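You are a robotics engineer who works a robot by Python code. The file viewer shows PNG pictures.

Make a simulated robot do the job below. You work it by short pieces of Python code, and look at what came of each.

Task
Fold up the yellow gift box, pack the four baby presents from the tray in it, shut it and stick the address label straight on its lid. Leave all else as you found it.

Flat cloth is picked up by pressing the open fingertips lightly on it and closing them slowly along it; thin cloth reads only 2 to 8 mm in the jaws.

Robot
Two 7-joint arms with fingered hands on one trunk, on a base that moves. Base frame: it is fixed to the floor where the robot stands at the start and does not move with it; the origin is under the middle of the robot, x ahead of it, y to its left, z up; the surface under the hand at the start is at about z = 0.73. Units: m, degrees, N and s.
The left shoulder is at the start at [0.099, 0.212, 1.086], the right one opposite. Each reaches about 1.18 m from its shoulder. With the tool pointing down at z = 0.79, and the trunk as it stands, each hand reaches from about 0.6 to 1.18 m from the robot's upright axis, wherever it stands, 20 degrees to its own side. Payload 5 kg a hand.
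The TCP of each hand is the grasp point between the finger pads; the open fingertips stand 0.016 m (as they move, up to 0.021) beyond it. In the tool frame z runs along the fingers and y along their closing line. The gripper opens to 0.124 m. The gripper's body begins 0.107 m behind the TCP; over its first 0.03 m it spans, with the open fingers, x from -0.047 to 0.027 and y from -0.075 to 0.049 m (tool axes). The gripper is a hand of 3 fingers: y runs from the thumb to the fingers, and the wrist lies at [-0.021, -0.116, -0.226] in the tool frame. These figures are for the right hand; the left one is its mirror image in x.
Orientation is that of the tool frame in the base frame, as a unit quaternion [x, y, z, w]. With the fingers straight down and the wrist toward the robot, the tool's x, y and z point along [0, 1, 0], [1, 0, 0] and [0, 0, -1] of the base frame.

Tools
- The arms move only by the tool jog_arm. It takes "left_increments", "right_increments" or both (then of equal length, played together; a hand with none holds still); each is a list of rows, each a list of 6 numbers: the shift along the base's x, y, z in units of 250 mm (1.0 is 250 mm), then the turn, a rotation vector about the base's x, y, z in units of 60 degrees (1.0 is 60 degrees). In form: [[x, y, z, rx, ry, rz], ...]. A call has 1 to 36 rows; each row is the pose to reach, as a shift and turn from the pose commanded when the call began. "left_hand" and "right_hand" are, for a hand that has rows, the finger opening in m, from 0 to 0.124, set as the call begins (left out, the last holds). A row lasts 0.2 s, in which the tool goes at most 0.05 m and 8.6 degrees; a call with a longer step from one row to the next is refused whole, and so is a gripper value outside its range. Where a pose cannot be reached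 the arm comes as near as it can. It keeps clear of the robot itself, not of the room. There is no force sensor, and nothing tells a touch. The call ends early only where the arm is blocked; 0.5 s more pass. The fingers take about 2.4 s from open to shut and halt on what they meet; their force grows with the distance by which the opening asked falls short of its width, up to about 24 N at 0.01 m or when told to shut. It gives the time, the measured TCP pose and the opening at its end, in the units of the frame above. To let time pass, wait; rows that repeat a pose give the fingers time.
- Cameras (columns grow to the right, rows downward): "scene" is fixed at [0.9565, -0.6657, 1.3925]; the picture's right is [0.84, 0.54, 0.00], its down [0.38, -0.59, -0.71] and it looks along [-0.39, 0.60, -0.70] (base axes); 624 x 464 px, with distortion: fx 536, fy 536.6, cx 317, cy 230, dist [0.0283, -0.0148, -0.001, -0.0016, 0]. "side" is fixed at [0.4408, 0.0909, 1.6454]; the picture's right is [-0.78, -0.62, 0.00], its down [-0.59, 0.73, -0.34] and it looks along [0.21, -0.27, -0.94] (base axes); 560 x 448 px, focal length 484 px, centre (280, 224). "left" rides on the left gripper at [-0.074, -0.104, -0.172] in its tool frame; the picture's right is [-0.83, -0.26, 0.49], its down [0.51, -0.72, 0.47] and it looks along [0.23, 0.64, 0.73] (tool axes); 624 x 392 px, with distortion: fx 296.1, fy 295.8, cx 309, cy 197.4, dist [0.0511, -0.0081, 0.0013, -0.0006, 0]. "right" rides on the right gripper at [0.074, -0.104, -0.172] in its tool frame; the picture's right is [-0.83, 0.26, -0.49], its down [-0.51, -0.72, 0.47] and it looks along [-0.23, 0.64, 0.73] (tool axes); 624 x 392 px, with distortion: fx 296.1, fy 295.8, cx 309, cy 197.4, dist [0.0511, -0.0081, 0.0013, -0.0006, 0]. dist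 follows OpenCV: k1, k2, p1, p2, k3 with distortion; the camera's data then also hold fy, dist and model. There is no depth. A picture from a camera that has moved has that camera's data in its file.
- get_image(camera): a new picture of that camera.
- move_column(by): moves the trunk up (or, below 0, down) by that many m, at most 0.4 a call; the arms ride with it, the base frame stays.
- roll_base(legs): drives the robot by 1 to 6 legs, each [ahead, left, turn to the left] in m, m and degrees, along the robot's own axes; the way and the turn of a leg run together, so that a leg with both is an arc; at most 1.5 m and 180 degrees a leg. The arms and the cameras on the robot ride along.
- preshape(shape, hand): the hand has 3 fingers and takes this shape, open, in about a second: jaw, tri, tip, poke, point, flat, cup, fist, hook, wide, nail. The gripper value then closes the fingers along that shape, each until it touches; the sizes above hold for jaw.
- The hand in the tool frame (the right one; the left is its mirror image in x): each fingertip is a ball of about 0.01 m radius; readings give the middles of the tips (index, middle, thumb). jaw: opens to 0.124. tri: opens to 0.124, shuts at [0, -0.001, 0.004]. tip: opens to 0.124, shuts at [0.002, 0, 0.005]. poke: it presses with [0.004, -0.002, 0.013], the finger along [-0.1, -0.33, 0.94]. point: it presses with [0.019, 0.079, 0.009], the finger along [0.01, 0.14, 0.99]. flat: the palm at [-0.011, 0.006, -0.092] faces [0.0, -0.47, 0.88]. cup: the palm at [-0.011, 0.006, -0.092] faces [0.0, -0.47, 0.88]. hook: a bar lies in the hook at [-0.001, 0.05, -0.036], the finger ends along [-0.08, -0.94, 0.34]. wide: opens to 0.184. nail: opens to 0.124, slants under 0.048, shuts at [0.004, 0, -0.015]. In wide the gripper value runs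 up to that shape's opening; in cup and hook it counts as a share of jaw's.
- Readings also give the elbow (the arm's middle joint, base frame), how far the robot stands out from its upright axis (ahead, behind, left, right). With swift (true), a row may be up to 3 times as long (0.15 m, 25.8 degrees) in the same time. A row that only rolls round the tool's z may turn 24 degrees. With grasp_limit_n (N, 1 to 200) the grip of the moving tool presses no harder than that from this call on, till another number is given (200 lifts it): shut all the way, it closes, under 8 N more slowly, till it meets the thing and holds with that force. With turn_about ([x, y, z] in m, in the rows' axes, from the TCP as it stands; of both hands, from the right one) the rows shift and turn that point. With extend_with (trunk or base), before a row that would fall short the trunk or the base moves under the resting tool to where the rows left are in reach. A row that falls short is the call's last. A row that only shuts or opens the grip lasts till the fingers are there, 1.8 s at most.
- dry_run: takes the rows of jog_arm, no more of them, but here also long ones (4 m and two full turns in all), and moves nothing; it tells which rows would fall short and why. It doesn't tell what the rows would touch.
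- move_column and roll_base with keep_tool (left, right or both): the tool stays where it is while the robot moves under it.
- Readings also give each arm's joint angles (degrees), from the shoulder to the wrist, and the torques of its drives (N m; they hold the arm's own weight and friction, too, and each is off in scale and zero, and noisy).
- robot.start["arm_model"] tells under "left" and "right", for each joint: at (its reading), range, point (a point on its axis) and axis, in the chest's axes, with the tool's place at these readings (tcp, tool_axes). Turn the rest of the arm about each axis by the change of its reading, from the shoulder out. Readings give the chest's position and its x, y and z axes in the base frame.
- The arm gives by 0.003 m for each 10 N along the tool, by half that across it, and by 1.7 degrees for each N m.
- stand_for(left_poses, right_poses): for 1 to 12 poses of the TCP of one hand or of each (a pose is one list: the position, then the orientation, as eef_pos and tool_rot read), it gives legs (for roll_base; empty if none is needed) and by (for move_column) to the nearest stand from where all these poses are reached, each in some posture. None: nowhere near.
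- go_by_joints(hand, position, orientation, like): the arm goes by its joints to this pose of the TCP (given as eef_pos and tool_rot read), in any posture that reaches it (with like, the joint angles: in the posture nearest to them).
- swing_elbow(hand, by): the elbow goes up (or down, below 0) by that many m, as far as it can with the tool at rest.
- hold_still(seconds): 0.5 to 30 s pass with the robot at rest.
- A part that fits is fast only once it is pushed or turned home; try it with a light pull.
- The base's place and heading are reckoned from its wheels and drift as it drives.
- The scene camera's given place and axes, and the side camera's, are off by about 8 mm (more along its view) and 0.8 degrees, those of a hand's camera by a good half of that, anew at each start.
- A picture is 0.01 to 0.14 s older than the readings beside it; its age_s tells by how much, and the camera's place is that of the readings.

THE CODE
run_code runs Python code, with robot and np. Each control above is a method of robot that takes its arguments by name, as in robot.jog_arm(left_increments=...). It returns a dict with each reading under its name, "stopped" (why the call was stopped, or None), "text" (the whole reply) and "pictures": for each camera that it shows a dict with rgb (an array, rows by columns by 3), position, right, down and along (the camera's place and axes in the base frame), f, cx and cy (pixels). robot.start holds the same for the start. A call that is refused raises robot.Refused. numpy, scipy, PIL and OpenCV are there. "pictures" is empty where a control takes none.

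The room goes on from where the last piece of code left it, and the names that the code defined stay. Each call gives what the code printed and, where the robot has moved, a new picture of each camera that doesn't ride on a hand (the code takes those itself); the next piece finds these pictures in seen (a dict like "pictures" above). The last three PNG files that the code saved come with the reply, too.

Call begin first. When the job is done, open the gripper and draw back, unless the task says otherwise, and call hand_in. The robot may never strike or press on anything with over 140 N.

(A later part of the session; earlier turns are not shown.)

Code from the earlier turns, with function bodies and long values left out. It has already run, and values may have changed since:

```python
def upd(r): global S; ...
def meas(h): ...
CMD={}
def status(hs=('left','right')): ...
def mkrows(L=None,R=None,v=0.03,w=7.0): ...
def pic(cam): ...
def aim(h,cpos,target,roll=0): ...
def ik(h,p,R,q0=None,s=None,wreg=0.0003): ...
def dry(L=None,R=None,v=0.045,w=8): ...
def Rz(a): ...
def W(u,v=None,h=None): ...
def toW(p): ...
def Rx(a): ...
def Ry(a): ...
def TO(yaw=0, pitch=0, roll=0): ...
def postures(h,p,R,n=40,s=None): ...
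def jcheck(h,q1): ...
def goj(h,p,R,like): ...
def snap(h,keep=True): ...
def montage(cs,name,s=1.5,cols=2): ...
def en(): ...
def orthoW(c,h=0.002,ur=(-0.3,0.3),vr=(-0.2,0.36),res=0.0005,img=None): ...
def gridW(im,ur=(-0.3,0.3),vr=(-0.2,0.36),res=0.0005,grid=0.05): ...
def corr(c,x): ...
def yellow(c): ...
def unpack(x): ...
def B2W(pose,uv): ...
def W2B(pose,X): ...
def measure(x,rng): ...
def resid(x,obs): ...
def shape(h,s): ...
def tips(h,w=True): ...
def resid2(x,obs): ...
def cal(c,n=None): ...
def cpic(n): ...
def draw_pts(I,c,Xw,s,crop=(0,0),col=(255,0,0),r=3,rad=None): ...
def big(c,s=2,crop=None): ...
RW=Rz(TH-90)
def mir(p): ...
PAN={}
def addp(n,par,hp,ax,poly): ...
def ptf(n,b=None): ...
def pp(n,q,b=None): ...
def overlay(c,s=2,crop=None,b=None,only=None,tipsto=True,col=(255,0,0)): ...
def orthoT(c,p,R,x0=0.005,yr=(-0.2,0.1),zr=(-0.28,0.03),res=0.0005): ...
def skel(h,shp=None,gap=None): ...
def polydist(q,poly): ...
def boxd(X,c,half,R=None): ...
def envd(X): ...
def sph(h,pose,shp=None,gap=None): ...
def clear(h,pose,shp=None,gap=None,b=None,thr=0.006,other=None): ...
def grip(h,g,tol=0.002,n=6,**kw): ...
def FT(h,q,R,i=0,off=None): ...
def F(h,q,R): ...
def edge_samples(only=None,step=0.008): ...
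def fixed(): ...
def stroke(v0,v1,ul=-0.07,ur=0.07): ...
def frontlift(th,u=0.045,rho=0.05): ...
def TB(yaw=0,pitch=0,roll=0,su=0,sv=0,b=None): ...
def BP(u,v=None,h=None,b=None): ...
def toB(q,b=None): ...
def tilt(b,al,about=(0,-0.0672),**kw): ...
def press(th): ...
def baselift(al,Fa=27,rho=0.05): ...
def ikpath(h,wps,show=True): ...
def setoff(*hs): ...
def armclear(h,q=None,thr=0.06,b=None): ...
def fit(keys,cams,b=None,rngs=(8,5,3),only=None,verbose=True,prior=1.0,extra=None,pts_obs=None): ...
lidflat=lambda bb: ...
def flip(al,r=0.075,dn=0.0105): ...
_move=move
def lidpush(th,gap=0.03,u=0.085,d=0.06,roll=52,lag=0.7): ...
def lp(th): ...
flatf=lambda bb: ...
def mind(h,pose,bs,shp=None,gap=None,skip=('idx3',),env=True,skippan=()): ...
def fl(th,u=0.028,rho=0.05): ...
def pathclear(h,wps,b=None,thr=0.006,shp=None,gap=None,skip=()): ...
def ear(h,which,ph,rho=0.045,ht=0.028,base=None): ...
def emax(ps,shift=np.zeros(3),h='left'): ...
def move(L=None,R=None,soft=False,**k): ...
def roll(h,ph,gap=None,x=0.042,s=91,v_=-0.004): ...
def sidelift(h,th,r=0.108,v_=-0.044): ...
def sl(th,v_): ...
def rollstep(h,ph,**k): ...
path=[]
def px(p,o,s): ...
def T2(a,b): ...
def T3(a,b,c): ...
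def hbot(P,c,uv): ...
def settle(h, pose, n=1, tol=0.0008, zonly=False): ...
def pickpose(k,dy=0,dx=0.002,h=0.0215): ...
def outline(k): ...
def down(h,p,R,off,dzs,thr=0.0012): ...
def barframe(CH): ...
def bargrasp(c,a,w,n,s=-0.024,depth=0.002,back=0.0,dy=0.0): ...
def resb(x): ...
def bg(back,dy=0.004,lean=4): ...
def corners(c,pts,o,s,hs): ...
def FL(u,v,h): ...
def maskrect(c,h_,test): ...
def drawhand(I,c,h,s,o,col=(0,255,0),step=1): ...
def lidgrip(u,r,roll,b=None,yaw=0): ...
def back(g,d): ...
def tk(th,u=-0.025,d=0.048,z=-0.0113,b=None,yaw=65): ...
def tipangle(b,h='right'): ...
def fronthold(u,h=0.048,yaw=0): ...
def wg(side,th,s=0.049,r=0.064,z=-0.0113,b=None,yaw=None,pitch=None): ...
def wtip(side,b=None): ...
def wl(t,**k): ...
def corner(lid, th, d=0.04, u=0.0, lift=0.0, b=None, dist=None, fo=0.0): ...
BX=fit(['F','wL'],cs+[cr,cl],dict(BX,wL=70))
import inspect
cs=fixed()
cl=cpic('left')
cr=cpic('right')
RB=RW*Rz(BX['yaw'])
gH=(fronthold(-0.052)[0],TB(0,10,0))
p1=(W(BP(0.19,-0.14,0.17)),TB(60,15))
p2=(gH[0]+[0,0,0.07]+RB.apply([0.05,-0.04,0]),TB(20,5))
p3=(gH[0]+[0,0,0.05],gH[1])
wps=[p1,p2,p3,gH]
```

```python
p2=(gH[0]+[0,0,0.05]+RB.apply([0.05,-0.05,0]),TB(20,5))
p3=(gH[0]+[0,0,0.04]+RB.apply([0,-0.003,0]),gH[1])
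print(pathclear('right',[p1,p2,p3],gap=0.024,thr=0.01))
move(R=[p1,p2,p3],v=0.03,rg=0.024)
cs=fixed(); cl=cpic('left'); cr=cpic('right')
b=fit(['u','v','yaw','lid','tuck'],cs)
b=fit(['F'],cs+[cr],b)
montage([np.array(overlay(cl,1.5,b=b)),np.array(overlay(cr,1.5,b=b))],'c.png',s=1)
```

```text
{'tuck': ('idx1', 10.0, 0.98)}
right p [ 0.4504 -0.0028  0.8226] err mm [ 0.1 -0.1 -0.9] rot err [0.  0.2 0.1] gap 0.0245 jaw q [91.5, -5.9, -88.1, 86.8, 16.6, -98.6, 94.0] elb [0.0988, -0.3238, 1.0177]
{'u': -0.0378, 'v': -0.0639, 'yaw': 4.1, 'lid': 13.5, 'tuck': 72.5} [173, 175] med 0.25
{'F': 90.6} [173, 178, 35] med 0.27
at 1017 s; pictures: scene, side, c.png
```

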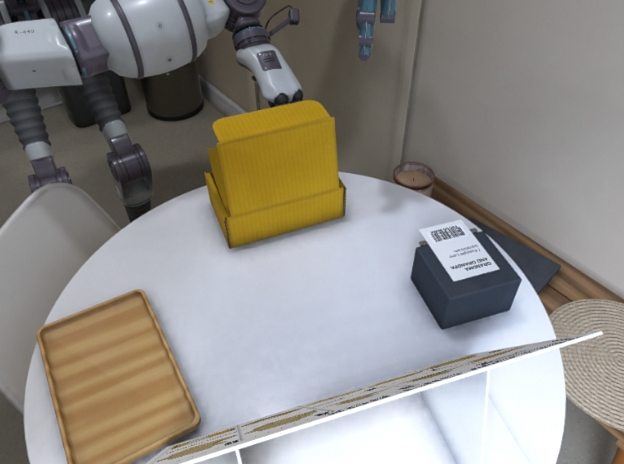

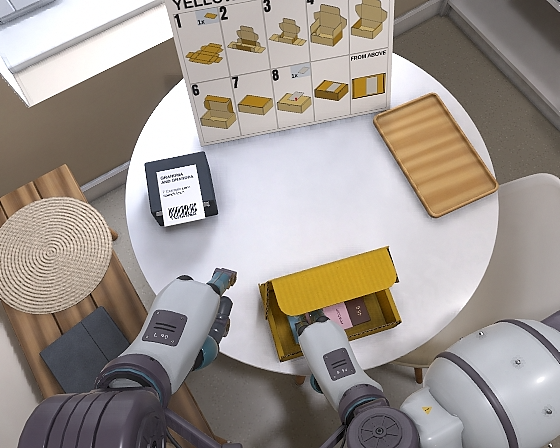

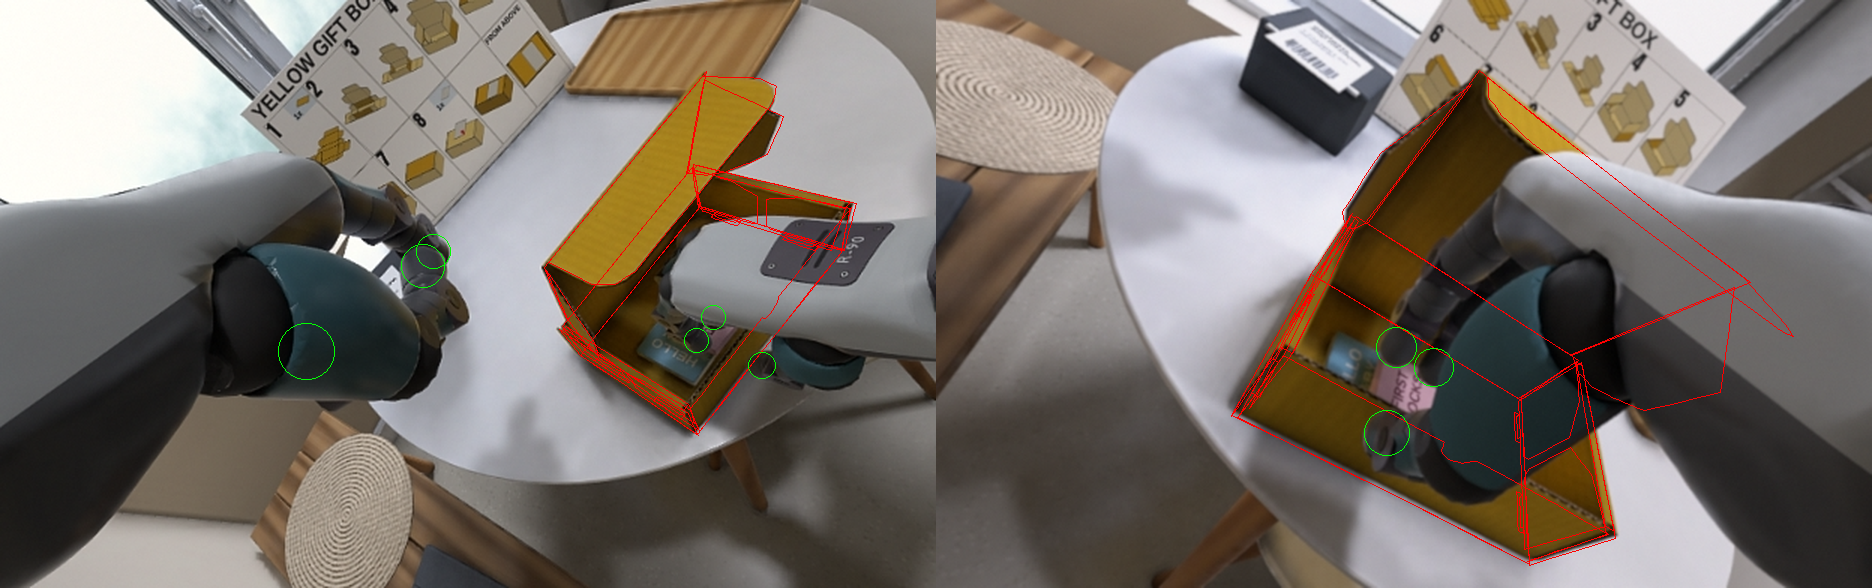

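```python
BX.update(b); RB=RW*Rz(BX['yaw'])
gH=(fronthold(-0.052)[0],TB(0,10,0))
move(R=[gH],v=0.012)
grip('right',0.0)
status(['right'])
move(R=[(gH[0]+RB.apply([0,0.02,0]),gH[1])],v=0.006)
cs=fixed(); cl=cpic('left'); cr=cpic('right')
b=fit(['u','v','yaw','lid','tuck'],cs,dict(BX,v=BX['v']+0.02))
b=fit(['F'],cs+[cr],b)
montage([np.array(overlay(cl,1.5,b=b)),np.array(overlay(cr,1.5,b=b))],'c.png',s=1)
```

```text
right p [ 0.4489 -0.0019  0.7836] err mm [-2.5  0.9  0.1] rot err [0.  0.2 0.1] gap 0.0245 jaw q [89.3, -6.2, -90.1, 84.2, 14.7, -95.9, 95.2] elb [0.0897, -0.3189, 1.003]
right gap 0.0031 [[0.0087, 0.011, 0.0047], [-0.0148, 0.0111, 0.0049], [0.0006, -0.0072, 0.0023]]
right p [ 0.4495 -0.0012  0.7835] err mm [-1.9  1.6  0. ] rot err [0.1 0.2 0.2] gap 0.0031 jaw q [89.3, -6.0, -90.1, 84.4, 14.8, -95.9, 95.2] elb [0.0903, -0.3163, 1.0031]
right p [ 0.4675 -0.0133  0.7828] err mm [-0.5  0.6 -0.7] rot err [0.1 0.2 0.1] gap 0.003 jaw q [90.2, -6.0, -89.7, 82.1, 15.5, -93.8, 94.3] elb [0.0935, -0.3204, 1.0064]
{'u': -0.0352, 'v': -0.0498, 'yaw': 2.0, 'lid': 12.2, 'tuck': 73.4} [161, 150] med 0.41
{'F': 90.7} [159, 147, 27] med 0.43
at 1022 s; pictures: scene, side, c.png
```

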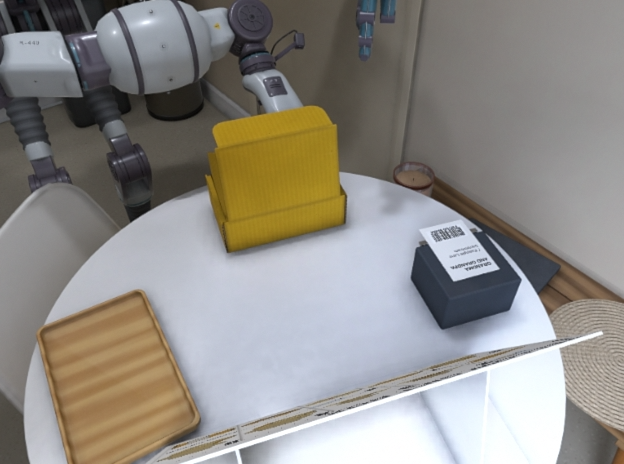

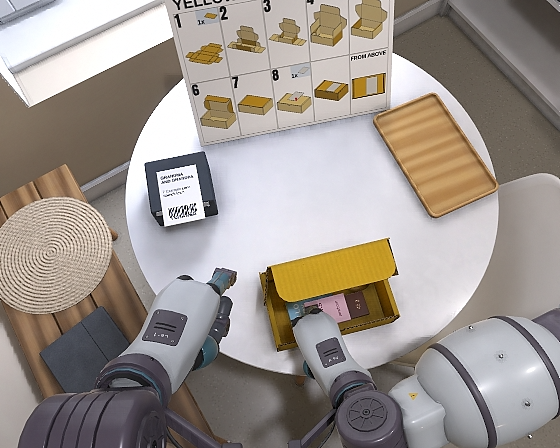

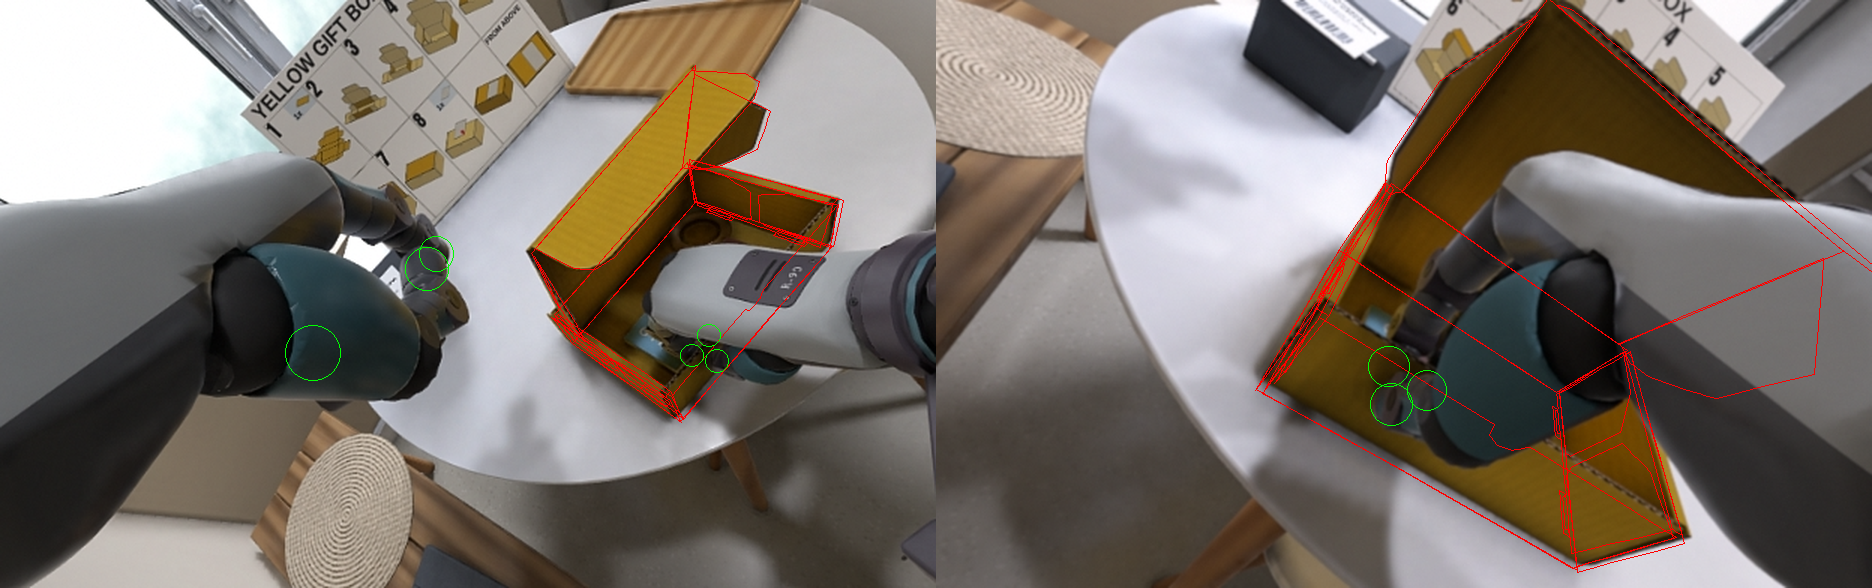

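```python
b=fit(['u','v','yaw','lid','tuck','rx','ry','h','B','F'],cs,b)
b2=fit(['u','v','yaw','lid','tuck','rx','ry','h','B','F','wL','wR'],cs+[cl,cr],b)
overlay(cs[0],4,(180,80,380,280),b=b).save('a.png')
overlay(cs[1],4,(230,210,430,380),b=b).save('b.png')
```

```text
{'u': -0.0351, 'v': -0.049, 'yaw': 2.0, 'lid': 14.6, 'tuck': 72.8, 'rx': 0.4, 'ry': 0.0, 'h': 0.002, 'B': 88.3, 'F': 87.1} [161, 150] med 0.36
{'u': -0.0364, 'v': -0.0473, 'yaw': 1.6, 'lid': 9.1, 'tuck': 75.8, 'rx': -1.2, 'ry': 0.3, 'h': 0.0051, 'B': 93.4, 'F': 85.6, 'wL': 73.1, 'wR': 81.2} [147, 137, 141, 87] med 0.32
at 1022 s; pictures: a.png, b.png
```

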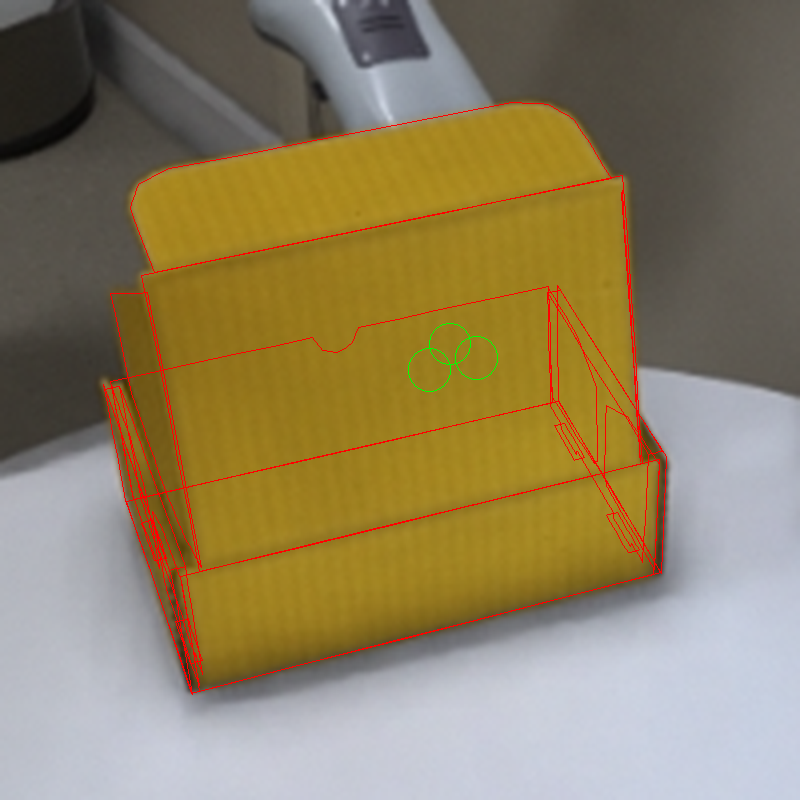

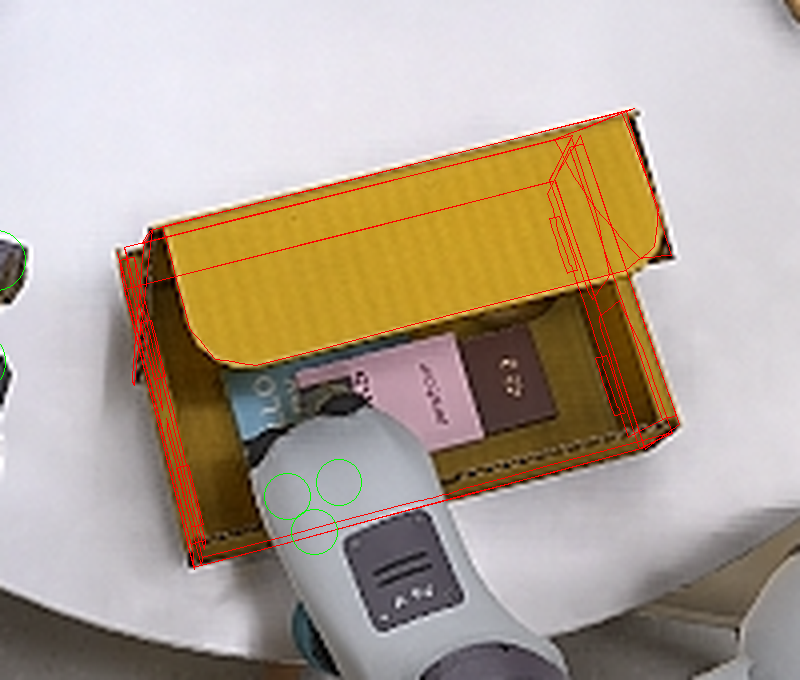

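```python
p0=CMD['right'][0].copy()
move(R=[(p0+RB.apply([0.002,0.026,0]),gH[1])],v=0.006)
move(R=[(p0+RB.apply([0.002,0.020,0]),gH[1])],v=0.006)
cs=fixed(); cl=cpic('left'); cr=cpic('right')
b=fit(['u','v','yaw','lid','tuck'],cs,dict(BX,v=-0.024,yaw=1,u=-0.035,F=90))
tp=toB(tips('right'),b); print(tp)
b=fit(['F','wL'],cs+[cr,cl],b)
overlay(cs[1],4,(230,190,430,380),b=b).save('b.png')
montage([np.array(overlay(cl,1.5,b=b)),np.array(overlay(cr,1.5,b=b))],'c.png',s=1)
```

```text
right p [ 0.4866 -0.0292  0.7829] err mm [-1.8  0.9 -0.6] rot err [0.1 0.2 0.1] gap 0.003 jaw q [90.5, -5.7, -88.7, 79.5, 15.6, -91.2, 92.6] elb [0.0931, -0.324, 1.0117]
right p [ 0.4832 -0.027   0.7845] err mm [-0.2 -0.2  1. ] rot err [0.  0.2 0.2] gap 0.003 jaw q [90.3, -5.6, -88.8, 80.4, 15.3, -91.9, 92.8] elb [0.0922, -0.3232, 1.0087]
{'u': -0.0349, 'v': -0.0299, 'yaw': 2.2, 'lid': 12.2, 'tuck': 73.2} [160, 135] med 0.35
[[-0.0616 -0.0513  0.0525]
 [-0.0381 -0.0511  0.0519]
 [-0.0541 -0.0688  0.0503]]
{'F': 90.0, 'wL': 73.9} [161, 135, 52, 72] med 0.45
Traceback (most recent call last):
  File "code171", line 9, in <module>
    montage([np.array(overlay(cl,1.5,b=b)),np.array(overlay(cr,1.5,b=b))],'c.png',s=1)
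                                                    ~~~~~~~^^^^^^^^^^^^
  File "code25", line 42, in overlay
    for h in('left','right'): draw_pts(I,c,tips(h),s,o,col=(0,255,0),rad=0.01)
                              ~~~~~~~~^^^^^^^^^^^^^^^^^^^^^^^^^^^^^^^^^^^^^^^^
  File "code23", line 23, in draw_pts
    dr.ellipse([x_-rr,y_-rr,x_+rr,y_+rr],outline=col)
    ~~~~~~~~~~^^^^^^^^^^^^^^^^^^^^^^^^^^^^^^^^^^^^^^^
ValueError: x1 must be greater than or equal to x0
at 1024 s; pictures: scene, side, b.png
```

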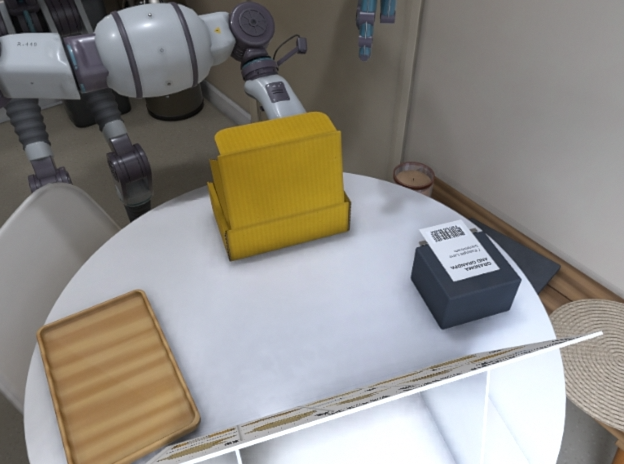

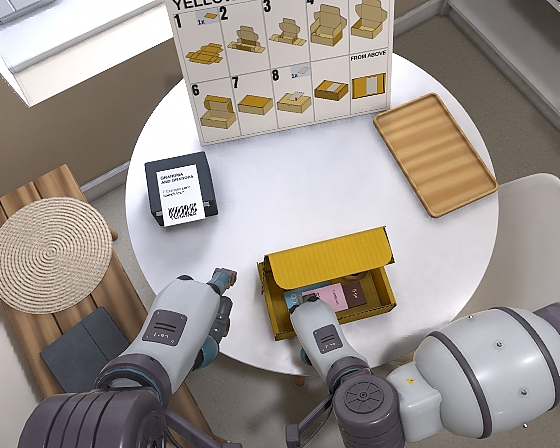

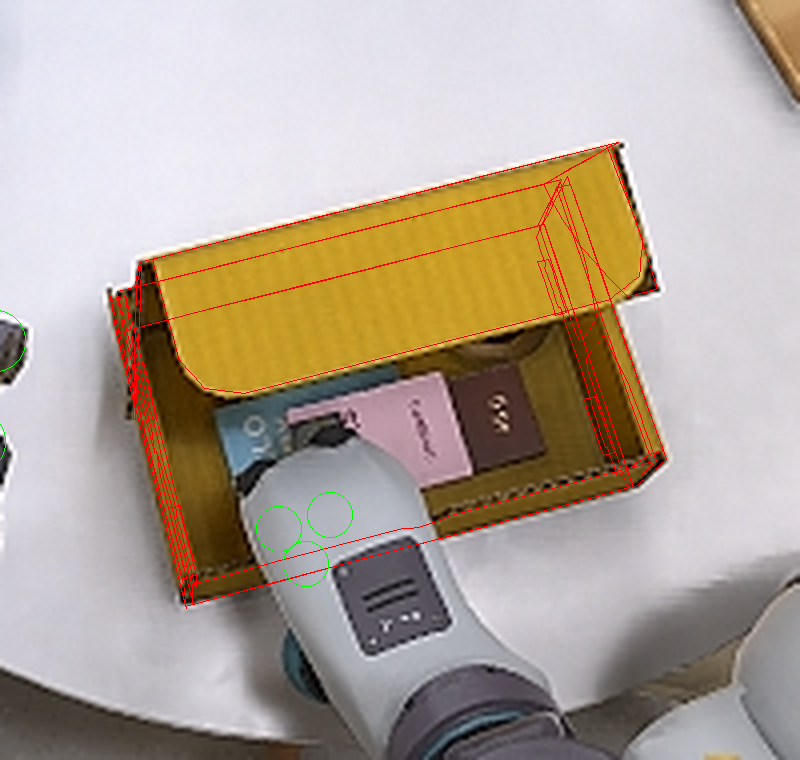

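```python
_dp=draw_pts
def draw_pts(I,c,X,*a,**k):
    for x in np.atleast_2d(X):
        try:
            if (x-c['position'])@c['along']>0.02: _dp(I,c,x[None],*a,**k)
        except Exception as e: pass
b['F']=94; b['wL']=71
BX.update(b); RB=RW*Rz(BX['yaw']); Bw=dict(BX)
setoff('left')
for t in (55,70,85,100,112,118):
    p=wl(t,s=0.045,r=0.066,yaw=-65,b=Bw)
    print(t,toB(toW(p[0])).round(3),clear('left',p,b=dict(Bw,wL=t),thr=0.008,other=(meas('right'),)), round(emax(p)[0],3))
print(clear('right',meas('right'),b=dict(Bw,wL=118),thr=0.02))
p55=wl(55,s=0.045,r=0.066,yaw=-65,b=Bw)
wps=[(p55[0]+RB.apply([-0.03,0,0.06]),p55[1]),p55]+[wl(t,s=0.045,r=0.066,yaw=-65,b=Bw) for t in (70,85,100,112)]
ikpath('left',wps); print(pathclear('left',wps[:2]))
print(PAN['wL']['poly'])
```

```text
55 [-0.207  0.008  0.109] {'wL': ('idx3', -1.0)} 0.454
70 [-0.198  0.001  0.108] {'wL': ('idx3', -1.4)} 0.462
85 [-0.188 -0.005  0.106] {'wL': ('idx3', -1.8)} 0.468
100 [-0.176 -0.007  0.106] {'wL': ('idx3', -1.9)} 0.471
112 [-0.166 -0.007  0.106] {'wL': ('idx3', -2.0)} 0.472
118 [-0.161 -0.006  0.106] {'wL': ('idx3', -2.0)} 0.472
{'F': ('thb3', -2.2)}
   [ 81.  48. -32.  55. 106. -89. -80.] 0.0 0.0 [-0.26 -0.49  0.32] {}
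   [ 76.  47. -32.  57. 105. -84. -81.] 0.0 0.0 [-0.25 -0.5   0.29] {}
   [ 74.  48. -31.  60. 106. -83. -80.] 0.0 0.0 [-0.25 -0.51  0.29] {}
   [ 72.  49. -31.  63. 106. -82. -78.] 0.0 0.0 [-0.25 -0.52  0.28] {}
   [ 71.  49. -31.  66. 106. -81. -77.] 0.0 0.0 [-0.25 -0.53  0.28] {}
   [ 71.  49. -31.  67. 106. -80. -76.] 0.0 0.0 [-0.25 -0.53  0.28] {}
{}
[[-0.0965  0.138   0.    ]
 [-0.115   0.144   0.    ]
 [-0.13    0.156   0.    ]
 [-0.143   0.173   0.    ]
 [-0.1565  0.193   0.    ]
 [-0.1565  0.238   0.    ]
 [-0.0965  0.259   0.    ]]
at 1024 s; pictures: none, as the robot has not moved
```

```python
WL=lambda t: wl(t,s=0.045,r=0.066,yaw=-65,b=Bw)
move(L=wps[:2],v=0.03)
move(L=[WL(t) for t in (65,75,85,95,103)],v=0.006)
cs=fixed(); cl=cpic('left'); cr=cpic('right')
b=fit(['u','v','yaw','lid','tuck'],cs,dict(BX,wL=100))
print(wtip('L',b))
b=fit(['wL'],cs+[cr,cl],b)
overlay(cs[1],4,(230,190,430,380),b=b).save('b.png')
montage([np.array(overlay(cl,1.5,b=b)),np.array(overlay(cr,1.5,b=b))],'c.png',s=1)
```

```text
left p [0.6311 0.052  0.8405] err mm [ 0.  -4.8  1.2] rot err [ 0.1  0.  -0.3] gap 0.119 point q [76.7, 47.9, -35.1, 57.4, 107.6, -82.9, -81.2] elb [0.2616, 0.3524, 1.0315]
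left p [0.5979 0.035  0.8374] err mm [-0.5 -3.3  1.5] rot err [ 0.1  0.  -0.1] gap 0.119 point q [72.0, 49.9, -33.8, 66.3, 107.9, -79.2, -76.8] elb [0.2475, 0.3767, 1.0188]
{'u': -0.0352, 'v': -0.0299, 'yaw': 2.4, 'lid': 12.6, 'tuck': 72.5} [173, 139] med 0.27
[107.295   0.042   0.069]
{'wL': 100.0} [173, 138, 38, 47] med 0.33
at 1029 s; pictures: scene, side, b.png, c.png
```

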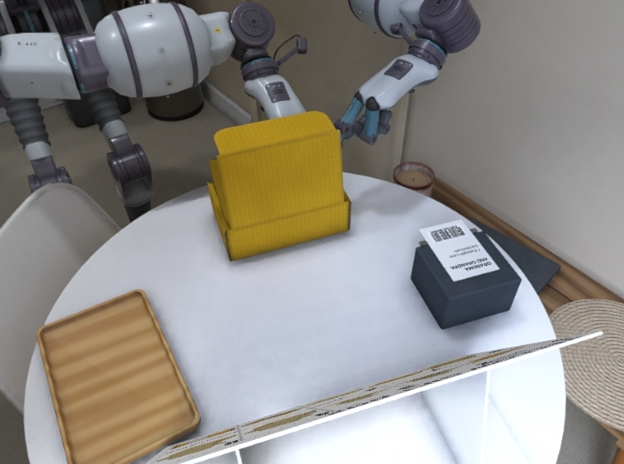

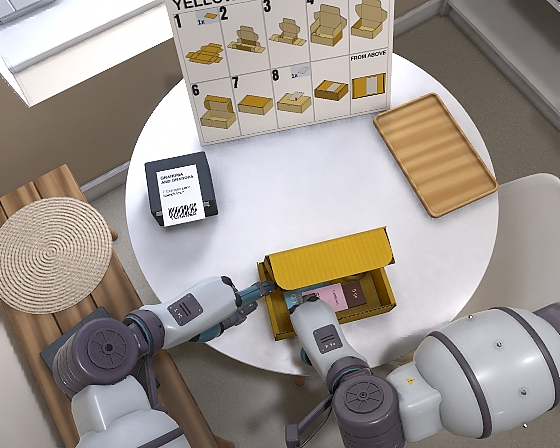

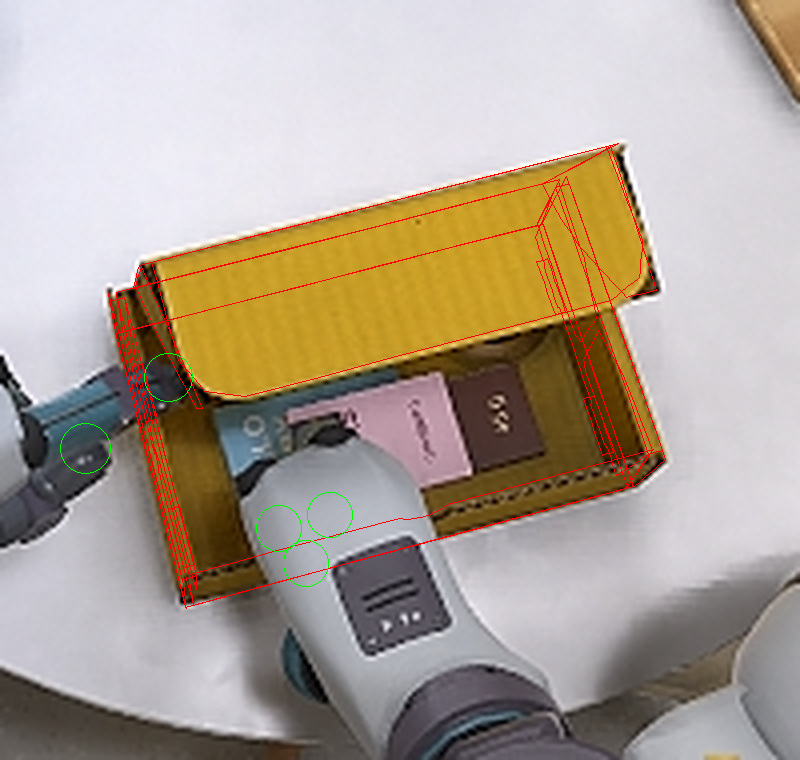

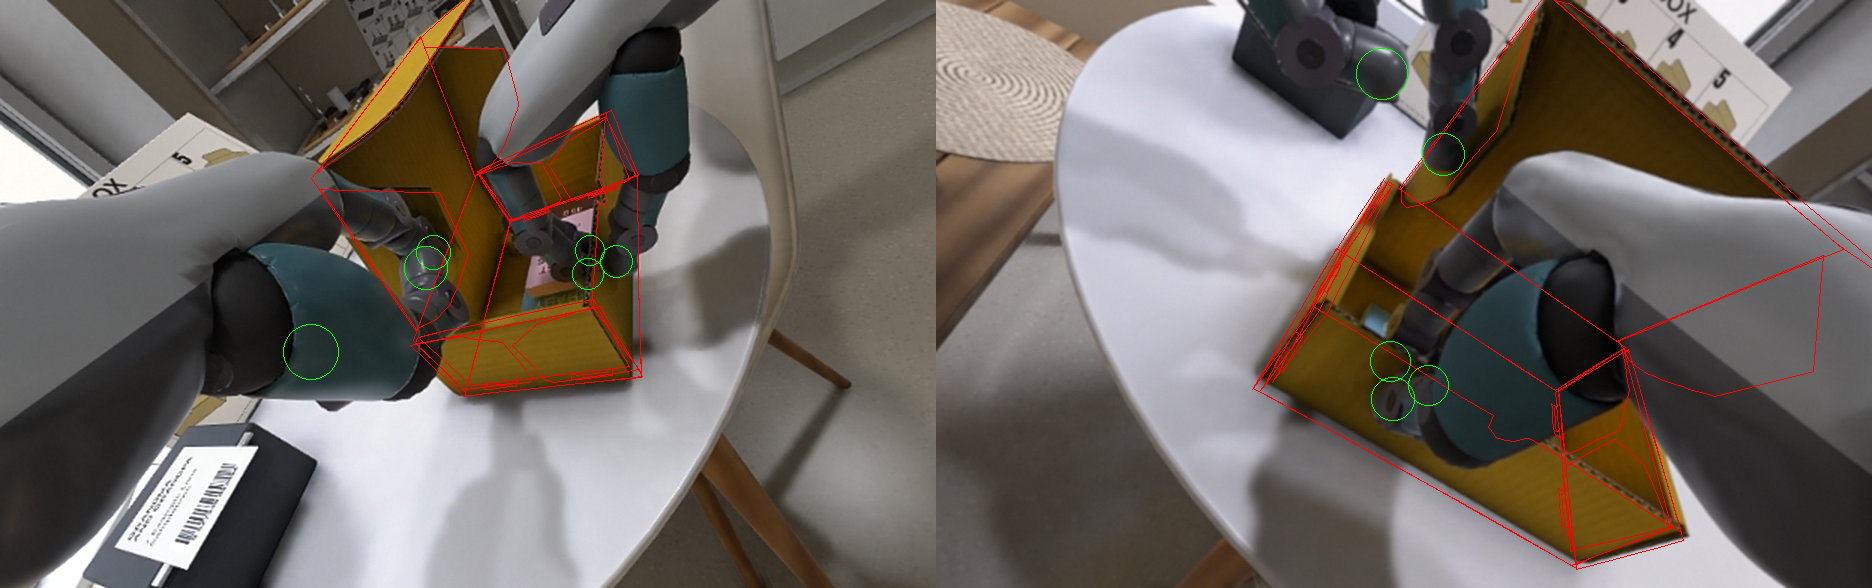

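```python
move(L=[WL(t) for t in (108,113)],v=0.005)
print(wtip('L',b))
upd(robot.hold_still(seconds=4))
cr1=cpic('right')
move(L=[WL(t) for t in (100,85,70,55)]+[(WL(55)[0]+RB.apply([-0.02,0,0]),WL(55)[1])],v=0.012)
upd(robot.hold_still(seconds=1))
cs=fixed(); cl=cpic('left'); cr=cpic('right')
b=fit(['u','v','yaw','lid','tuck'],cs,dict(BX,wL=83))
b=fit(['wL'],cs+[cr,cl],b)
overlay(cs[1],4,(230,190,430,380),b=b).save('b.png')
montage([np.array(overlay(cl,1.5,b=b)),np.array(overlay(cr,1.5,b=b))],'c.png',s=1)
```

```text
left p [0.5948 0.0286 0.8391] err mm [ 0.7 -2.8  3.1] rot err [-0.  -0.1 -0.1] gap 0.119 point q [71.7, 49.8, -33.8, 67.3, 107.7, -78.7, -76.0] elb [0.2405, 0.3732, 1.0128]
[117.147   0.043   0.069]
left p [0.6432 0.0709 0.8405] err mm [ 0.4 -2.1  1.2] rot err [-0.1 -0.1  0. ] gap 0.0 point q [77.8, 47.1, -33.6, 53.2, 106.5, -85.4, -83.8] elb [0.2653, 0.3445, 1.0339]
{'u': -0.0328, 'v': -0.0317, 'yaw': 0.8, 'lid': 10.9, 'tuck': 72.6} [161, 134] med 0.31
{'wL': 83.6} [161, 134, 45, 59] med 0.43
at 1037 s; pictures: scene, side, b.png, c.png
```

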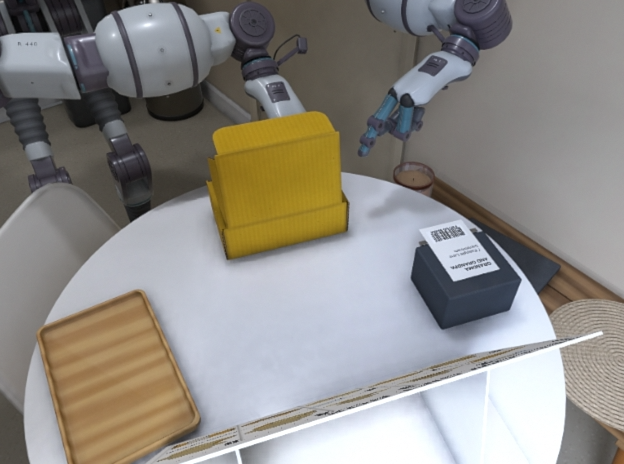

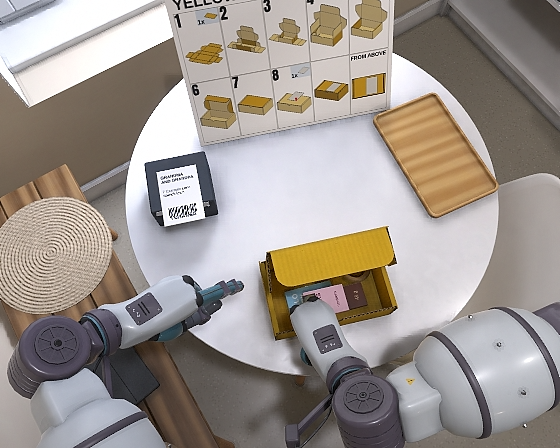

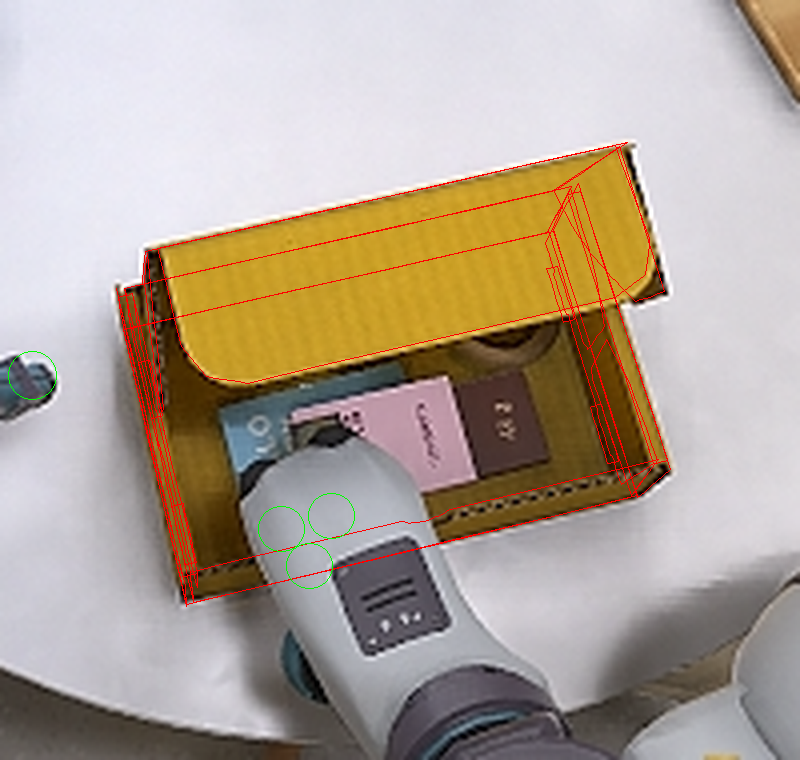

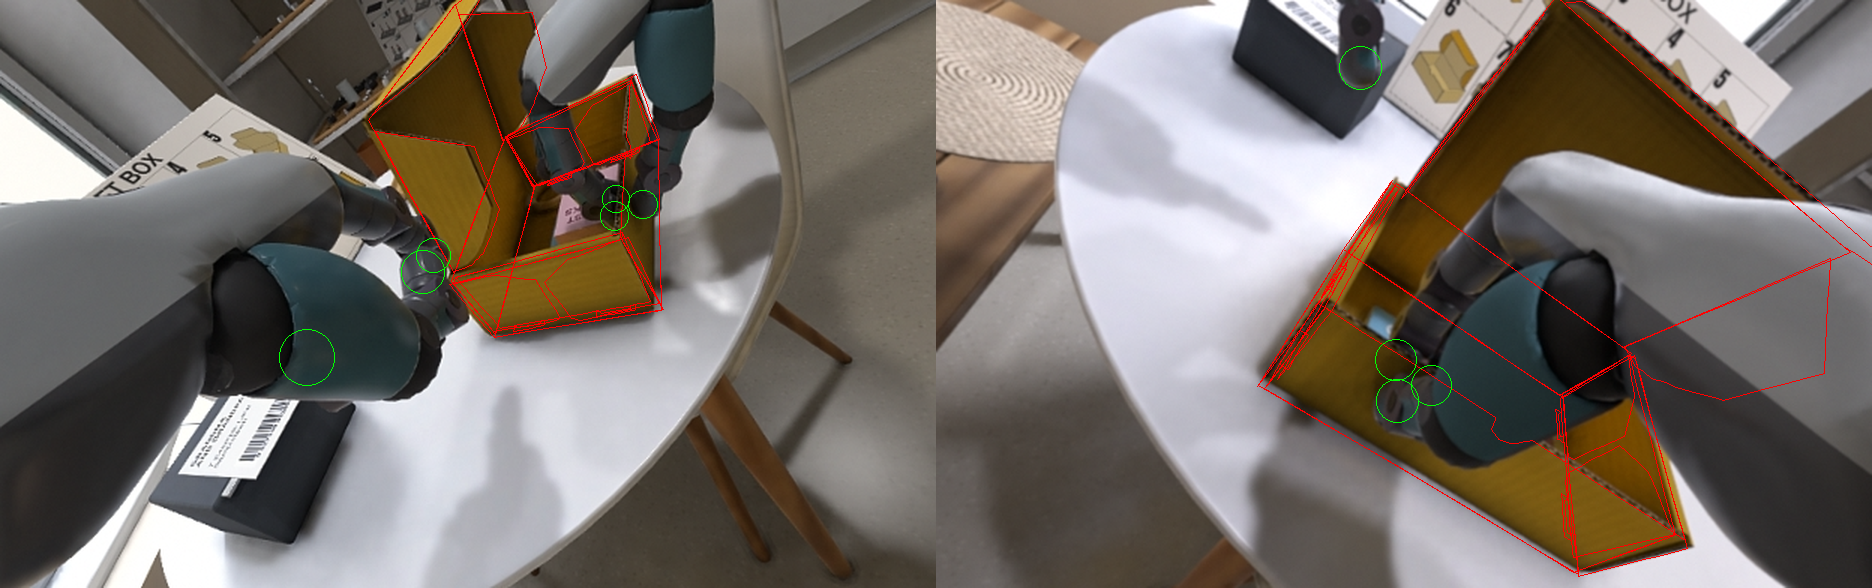

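```python
b['F']=96; BX.update(b); RB=RW*Rz(BX['yaw'])
setoff('left')
Rl=TB(-60,5)
qt=lambda dz: F('left',BP(-0.1048,-0.04,0.0715+0.0086+dz),Rl)
for dz in (0.03,0): print(clear('left',qt(dz),thr=0.012,other=(meas('right'),)))
print(pathclear('left',[qt(0.03),qt(0.006)]))
ikpath('left',[qt(0.03),qt(0.0)])
```

```text
{'hand': ('idx3', 'idx1', 17.2)}
{'eFL': ('idx3', 6.5), 'sL': ('idx3', 1.2), 'tL': ('idx3', -0.2), 'iL': ('idx3', -0.2), 'hand': ('idx3', 'idx2', 18.6)}
{'hand': ('idx3', 'idx1', 17.2, 0.67), 'tL': ('idx3', 5.8, 0.92), 'iL': ('idx3', 5.8, 0.92)}
   [ 67.  57. -35.  80. 102. -75. -66.] 0.0 0.0 [-0.28 -0.59  0.3 ] {}
   [ 66.  56. -35.  78. 101. -74. -68.] 0.0 0.0 [-0.28 -0.59  0.29] {}
(h, p, R, off, dzs, thr=0.0012)
(h, pose, n=1, tol=0.0008, zonly=False)
at 1037 s; pictures: none, as the robot has not moved
```

```python
qt=lambda dz: F('left',BP(-0.1055,-0.03,0.0715+0.0086+dz),Rl)
print(pathclear('left',[qt(0.03),qt(0.006)],thr=0.01))
move(L=[qt(0.025),qt(0.008)],v=0.015)
settle('left',qt(0.008))
offL=CMD['left'][0]-qt(0.008)[0]
print(toB(tips('left')[0]))
down('left',qt(0)[0],Rl,offL,[0.004,0.002,0,-0.002,-0.004])
print(toB(tips('left')[0]))
cs=fixed(); cl=cpic('left'); cr=cpic('right')
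overlay(cs[1],4,(230,190,430,380)).save('b.png')
montage([np.array(overlay(cl,1.5)),np.array(overlay(cr,1.5))],'c.png',s=1)
```

```text
{'wL': ('idx3', 7.0, 0.45), 'hand': ('idx3', 'idx1', 19.0, 0.64), 'sL': ('idx3', 6.5, 0.91), 'tL': ('idx3', 5.8, 0.91), 'iL': ('idx3', 5.8, 0.91)}
left p [0.5679 0.0657 0.8139] err mm [-1.  -4.   2.4] rot err [-0.2  0.3 -0.1] gap 0.0 point q [68.5, 55.9, -37.4, 76.4, 102.2, -73.8, -68.3] elb [0.227, 0.4207, 1.0311]
left at [-0.2162 -0.0864  0.0817] target [-0.2144 -0.0863  0.0815]
[-0.1073 -0.0303  0.0886]
0.004 [-0.2163 -0.087   0.0773] -0.2
0.002 [-0.2159 -0.086   0.0741] -1.4
0 [-0.2158 -0.0866  0.0724] -1.1
-0.002 [-0.2171 -0.086   0.0726] 1.1
-0.004 [-0.2155 -0.088   0.07  ] 0.5
[-0.107  -0.0316  0.0784]
at 1043 s; pictures: scene, side, b.png, c.png
```

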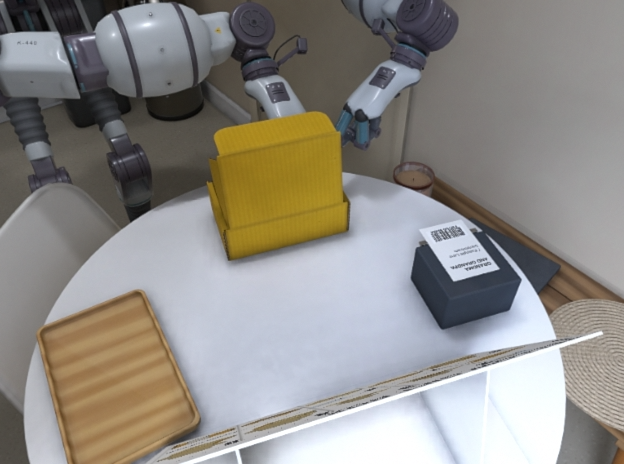

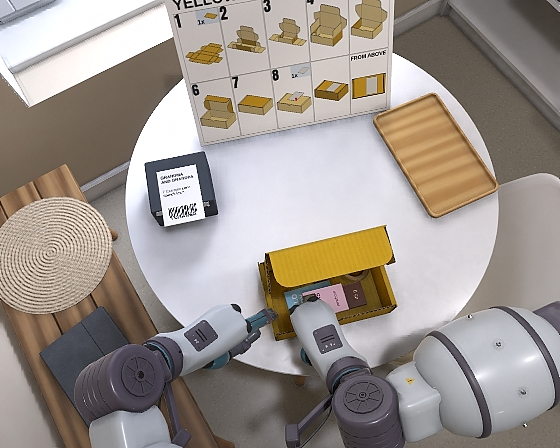

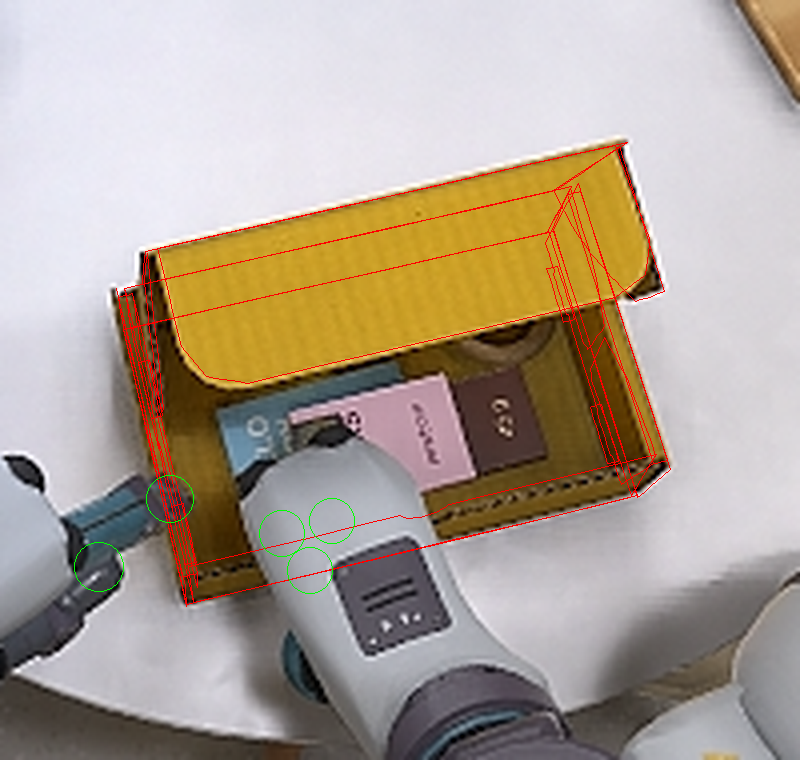

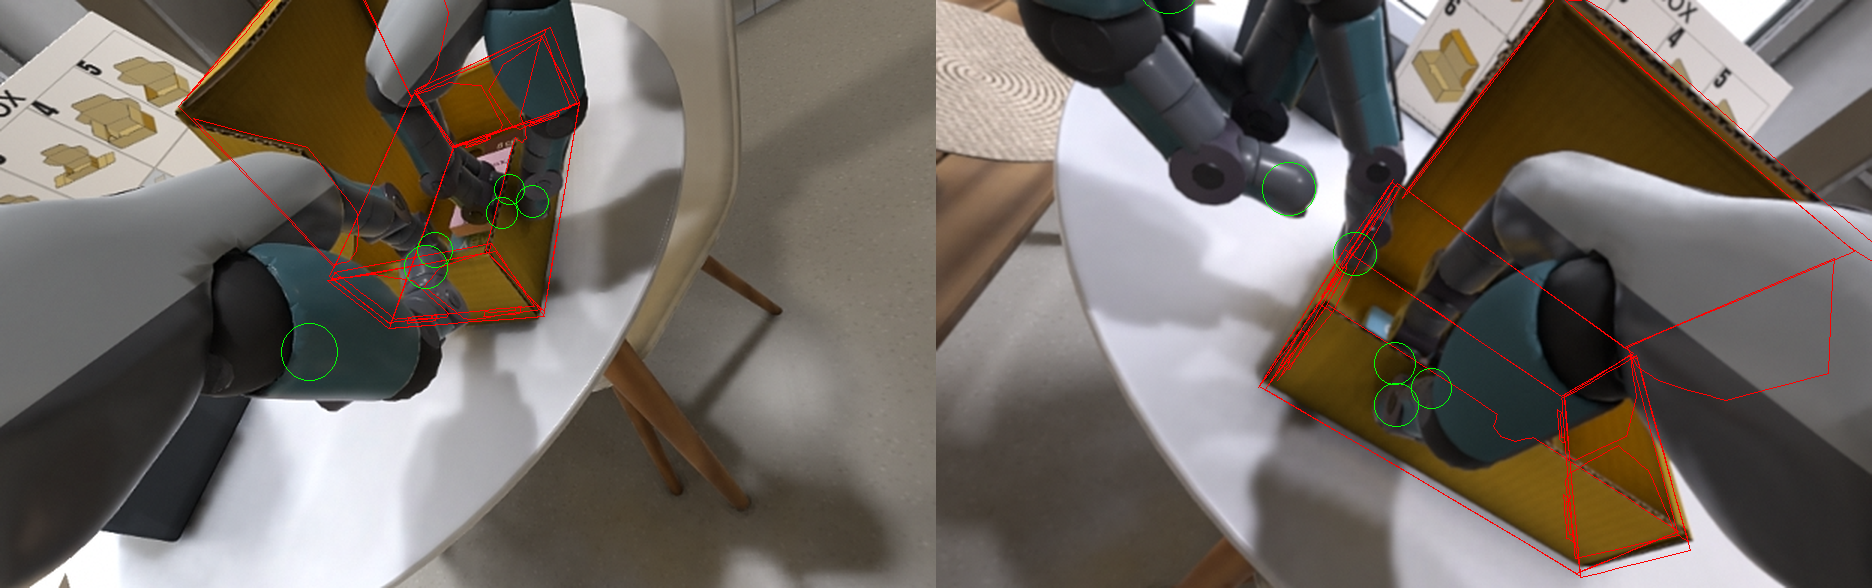

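```python
down('left',qt(0)[0],Rl,offL,[-0.0055])
print(toB(tips('right')))
p0=CMD['right'][0].copy()
move(R=[(p0+RB.apply([0,-0.007,0.0]),gH[1])],v=0.002,hold=3)
print(toB(tips('right')))
cs=fixed(); cl=cpic('left'); cr=cpic('right')
b=fit(['u','v','yaw','lid','tuck'],cs,dict(BX,F=88))
b=fit(['F'],[cr,cl],b)
overlay(cs[1],4,(230,190,430,380),b=b).save('b.png')
montage([np.array(overlay(cl,1.5,b=b)),np.array(overlay(cr,1.5,b=b))],'c.png',s=1)
```

```text
-0.0055 [-0.2153 -0.088   0.0697] 1.7
[[-0.062  -0.0533  0.0534]
 [-0.0389 -0.0526  0.0511]
 [-0.0536 -0.0713  0.0495]]
right p [ 0.4778 -0.0217  0.7826] err mm [-0.1  0.8 -0.9] rot err [-0. -0.  0.] gap 0.0028 jaw q [90.4, -5.8, -89.4, 80.8, 15.6, -92.4, 93.6] elb [0.0922, -0.3218, 1.0087]
[[-0.0622 -0.059   0.0523]
 [-0.0391 -0.0583  0.05  ]
 [-0.0538 -0.0769  0.0484]]
{'u': -0.0317, 'v': -0.0375, 'yaw': -0.1, 'lid': 11.1, 'tuck': 72.9} [167, 124] med 0.3
{'F': 91.3} [21, 23] med 0.91
at 1045 s; pictures: scene, side, b.png, c.png
```

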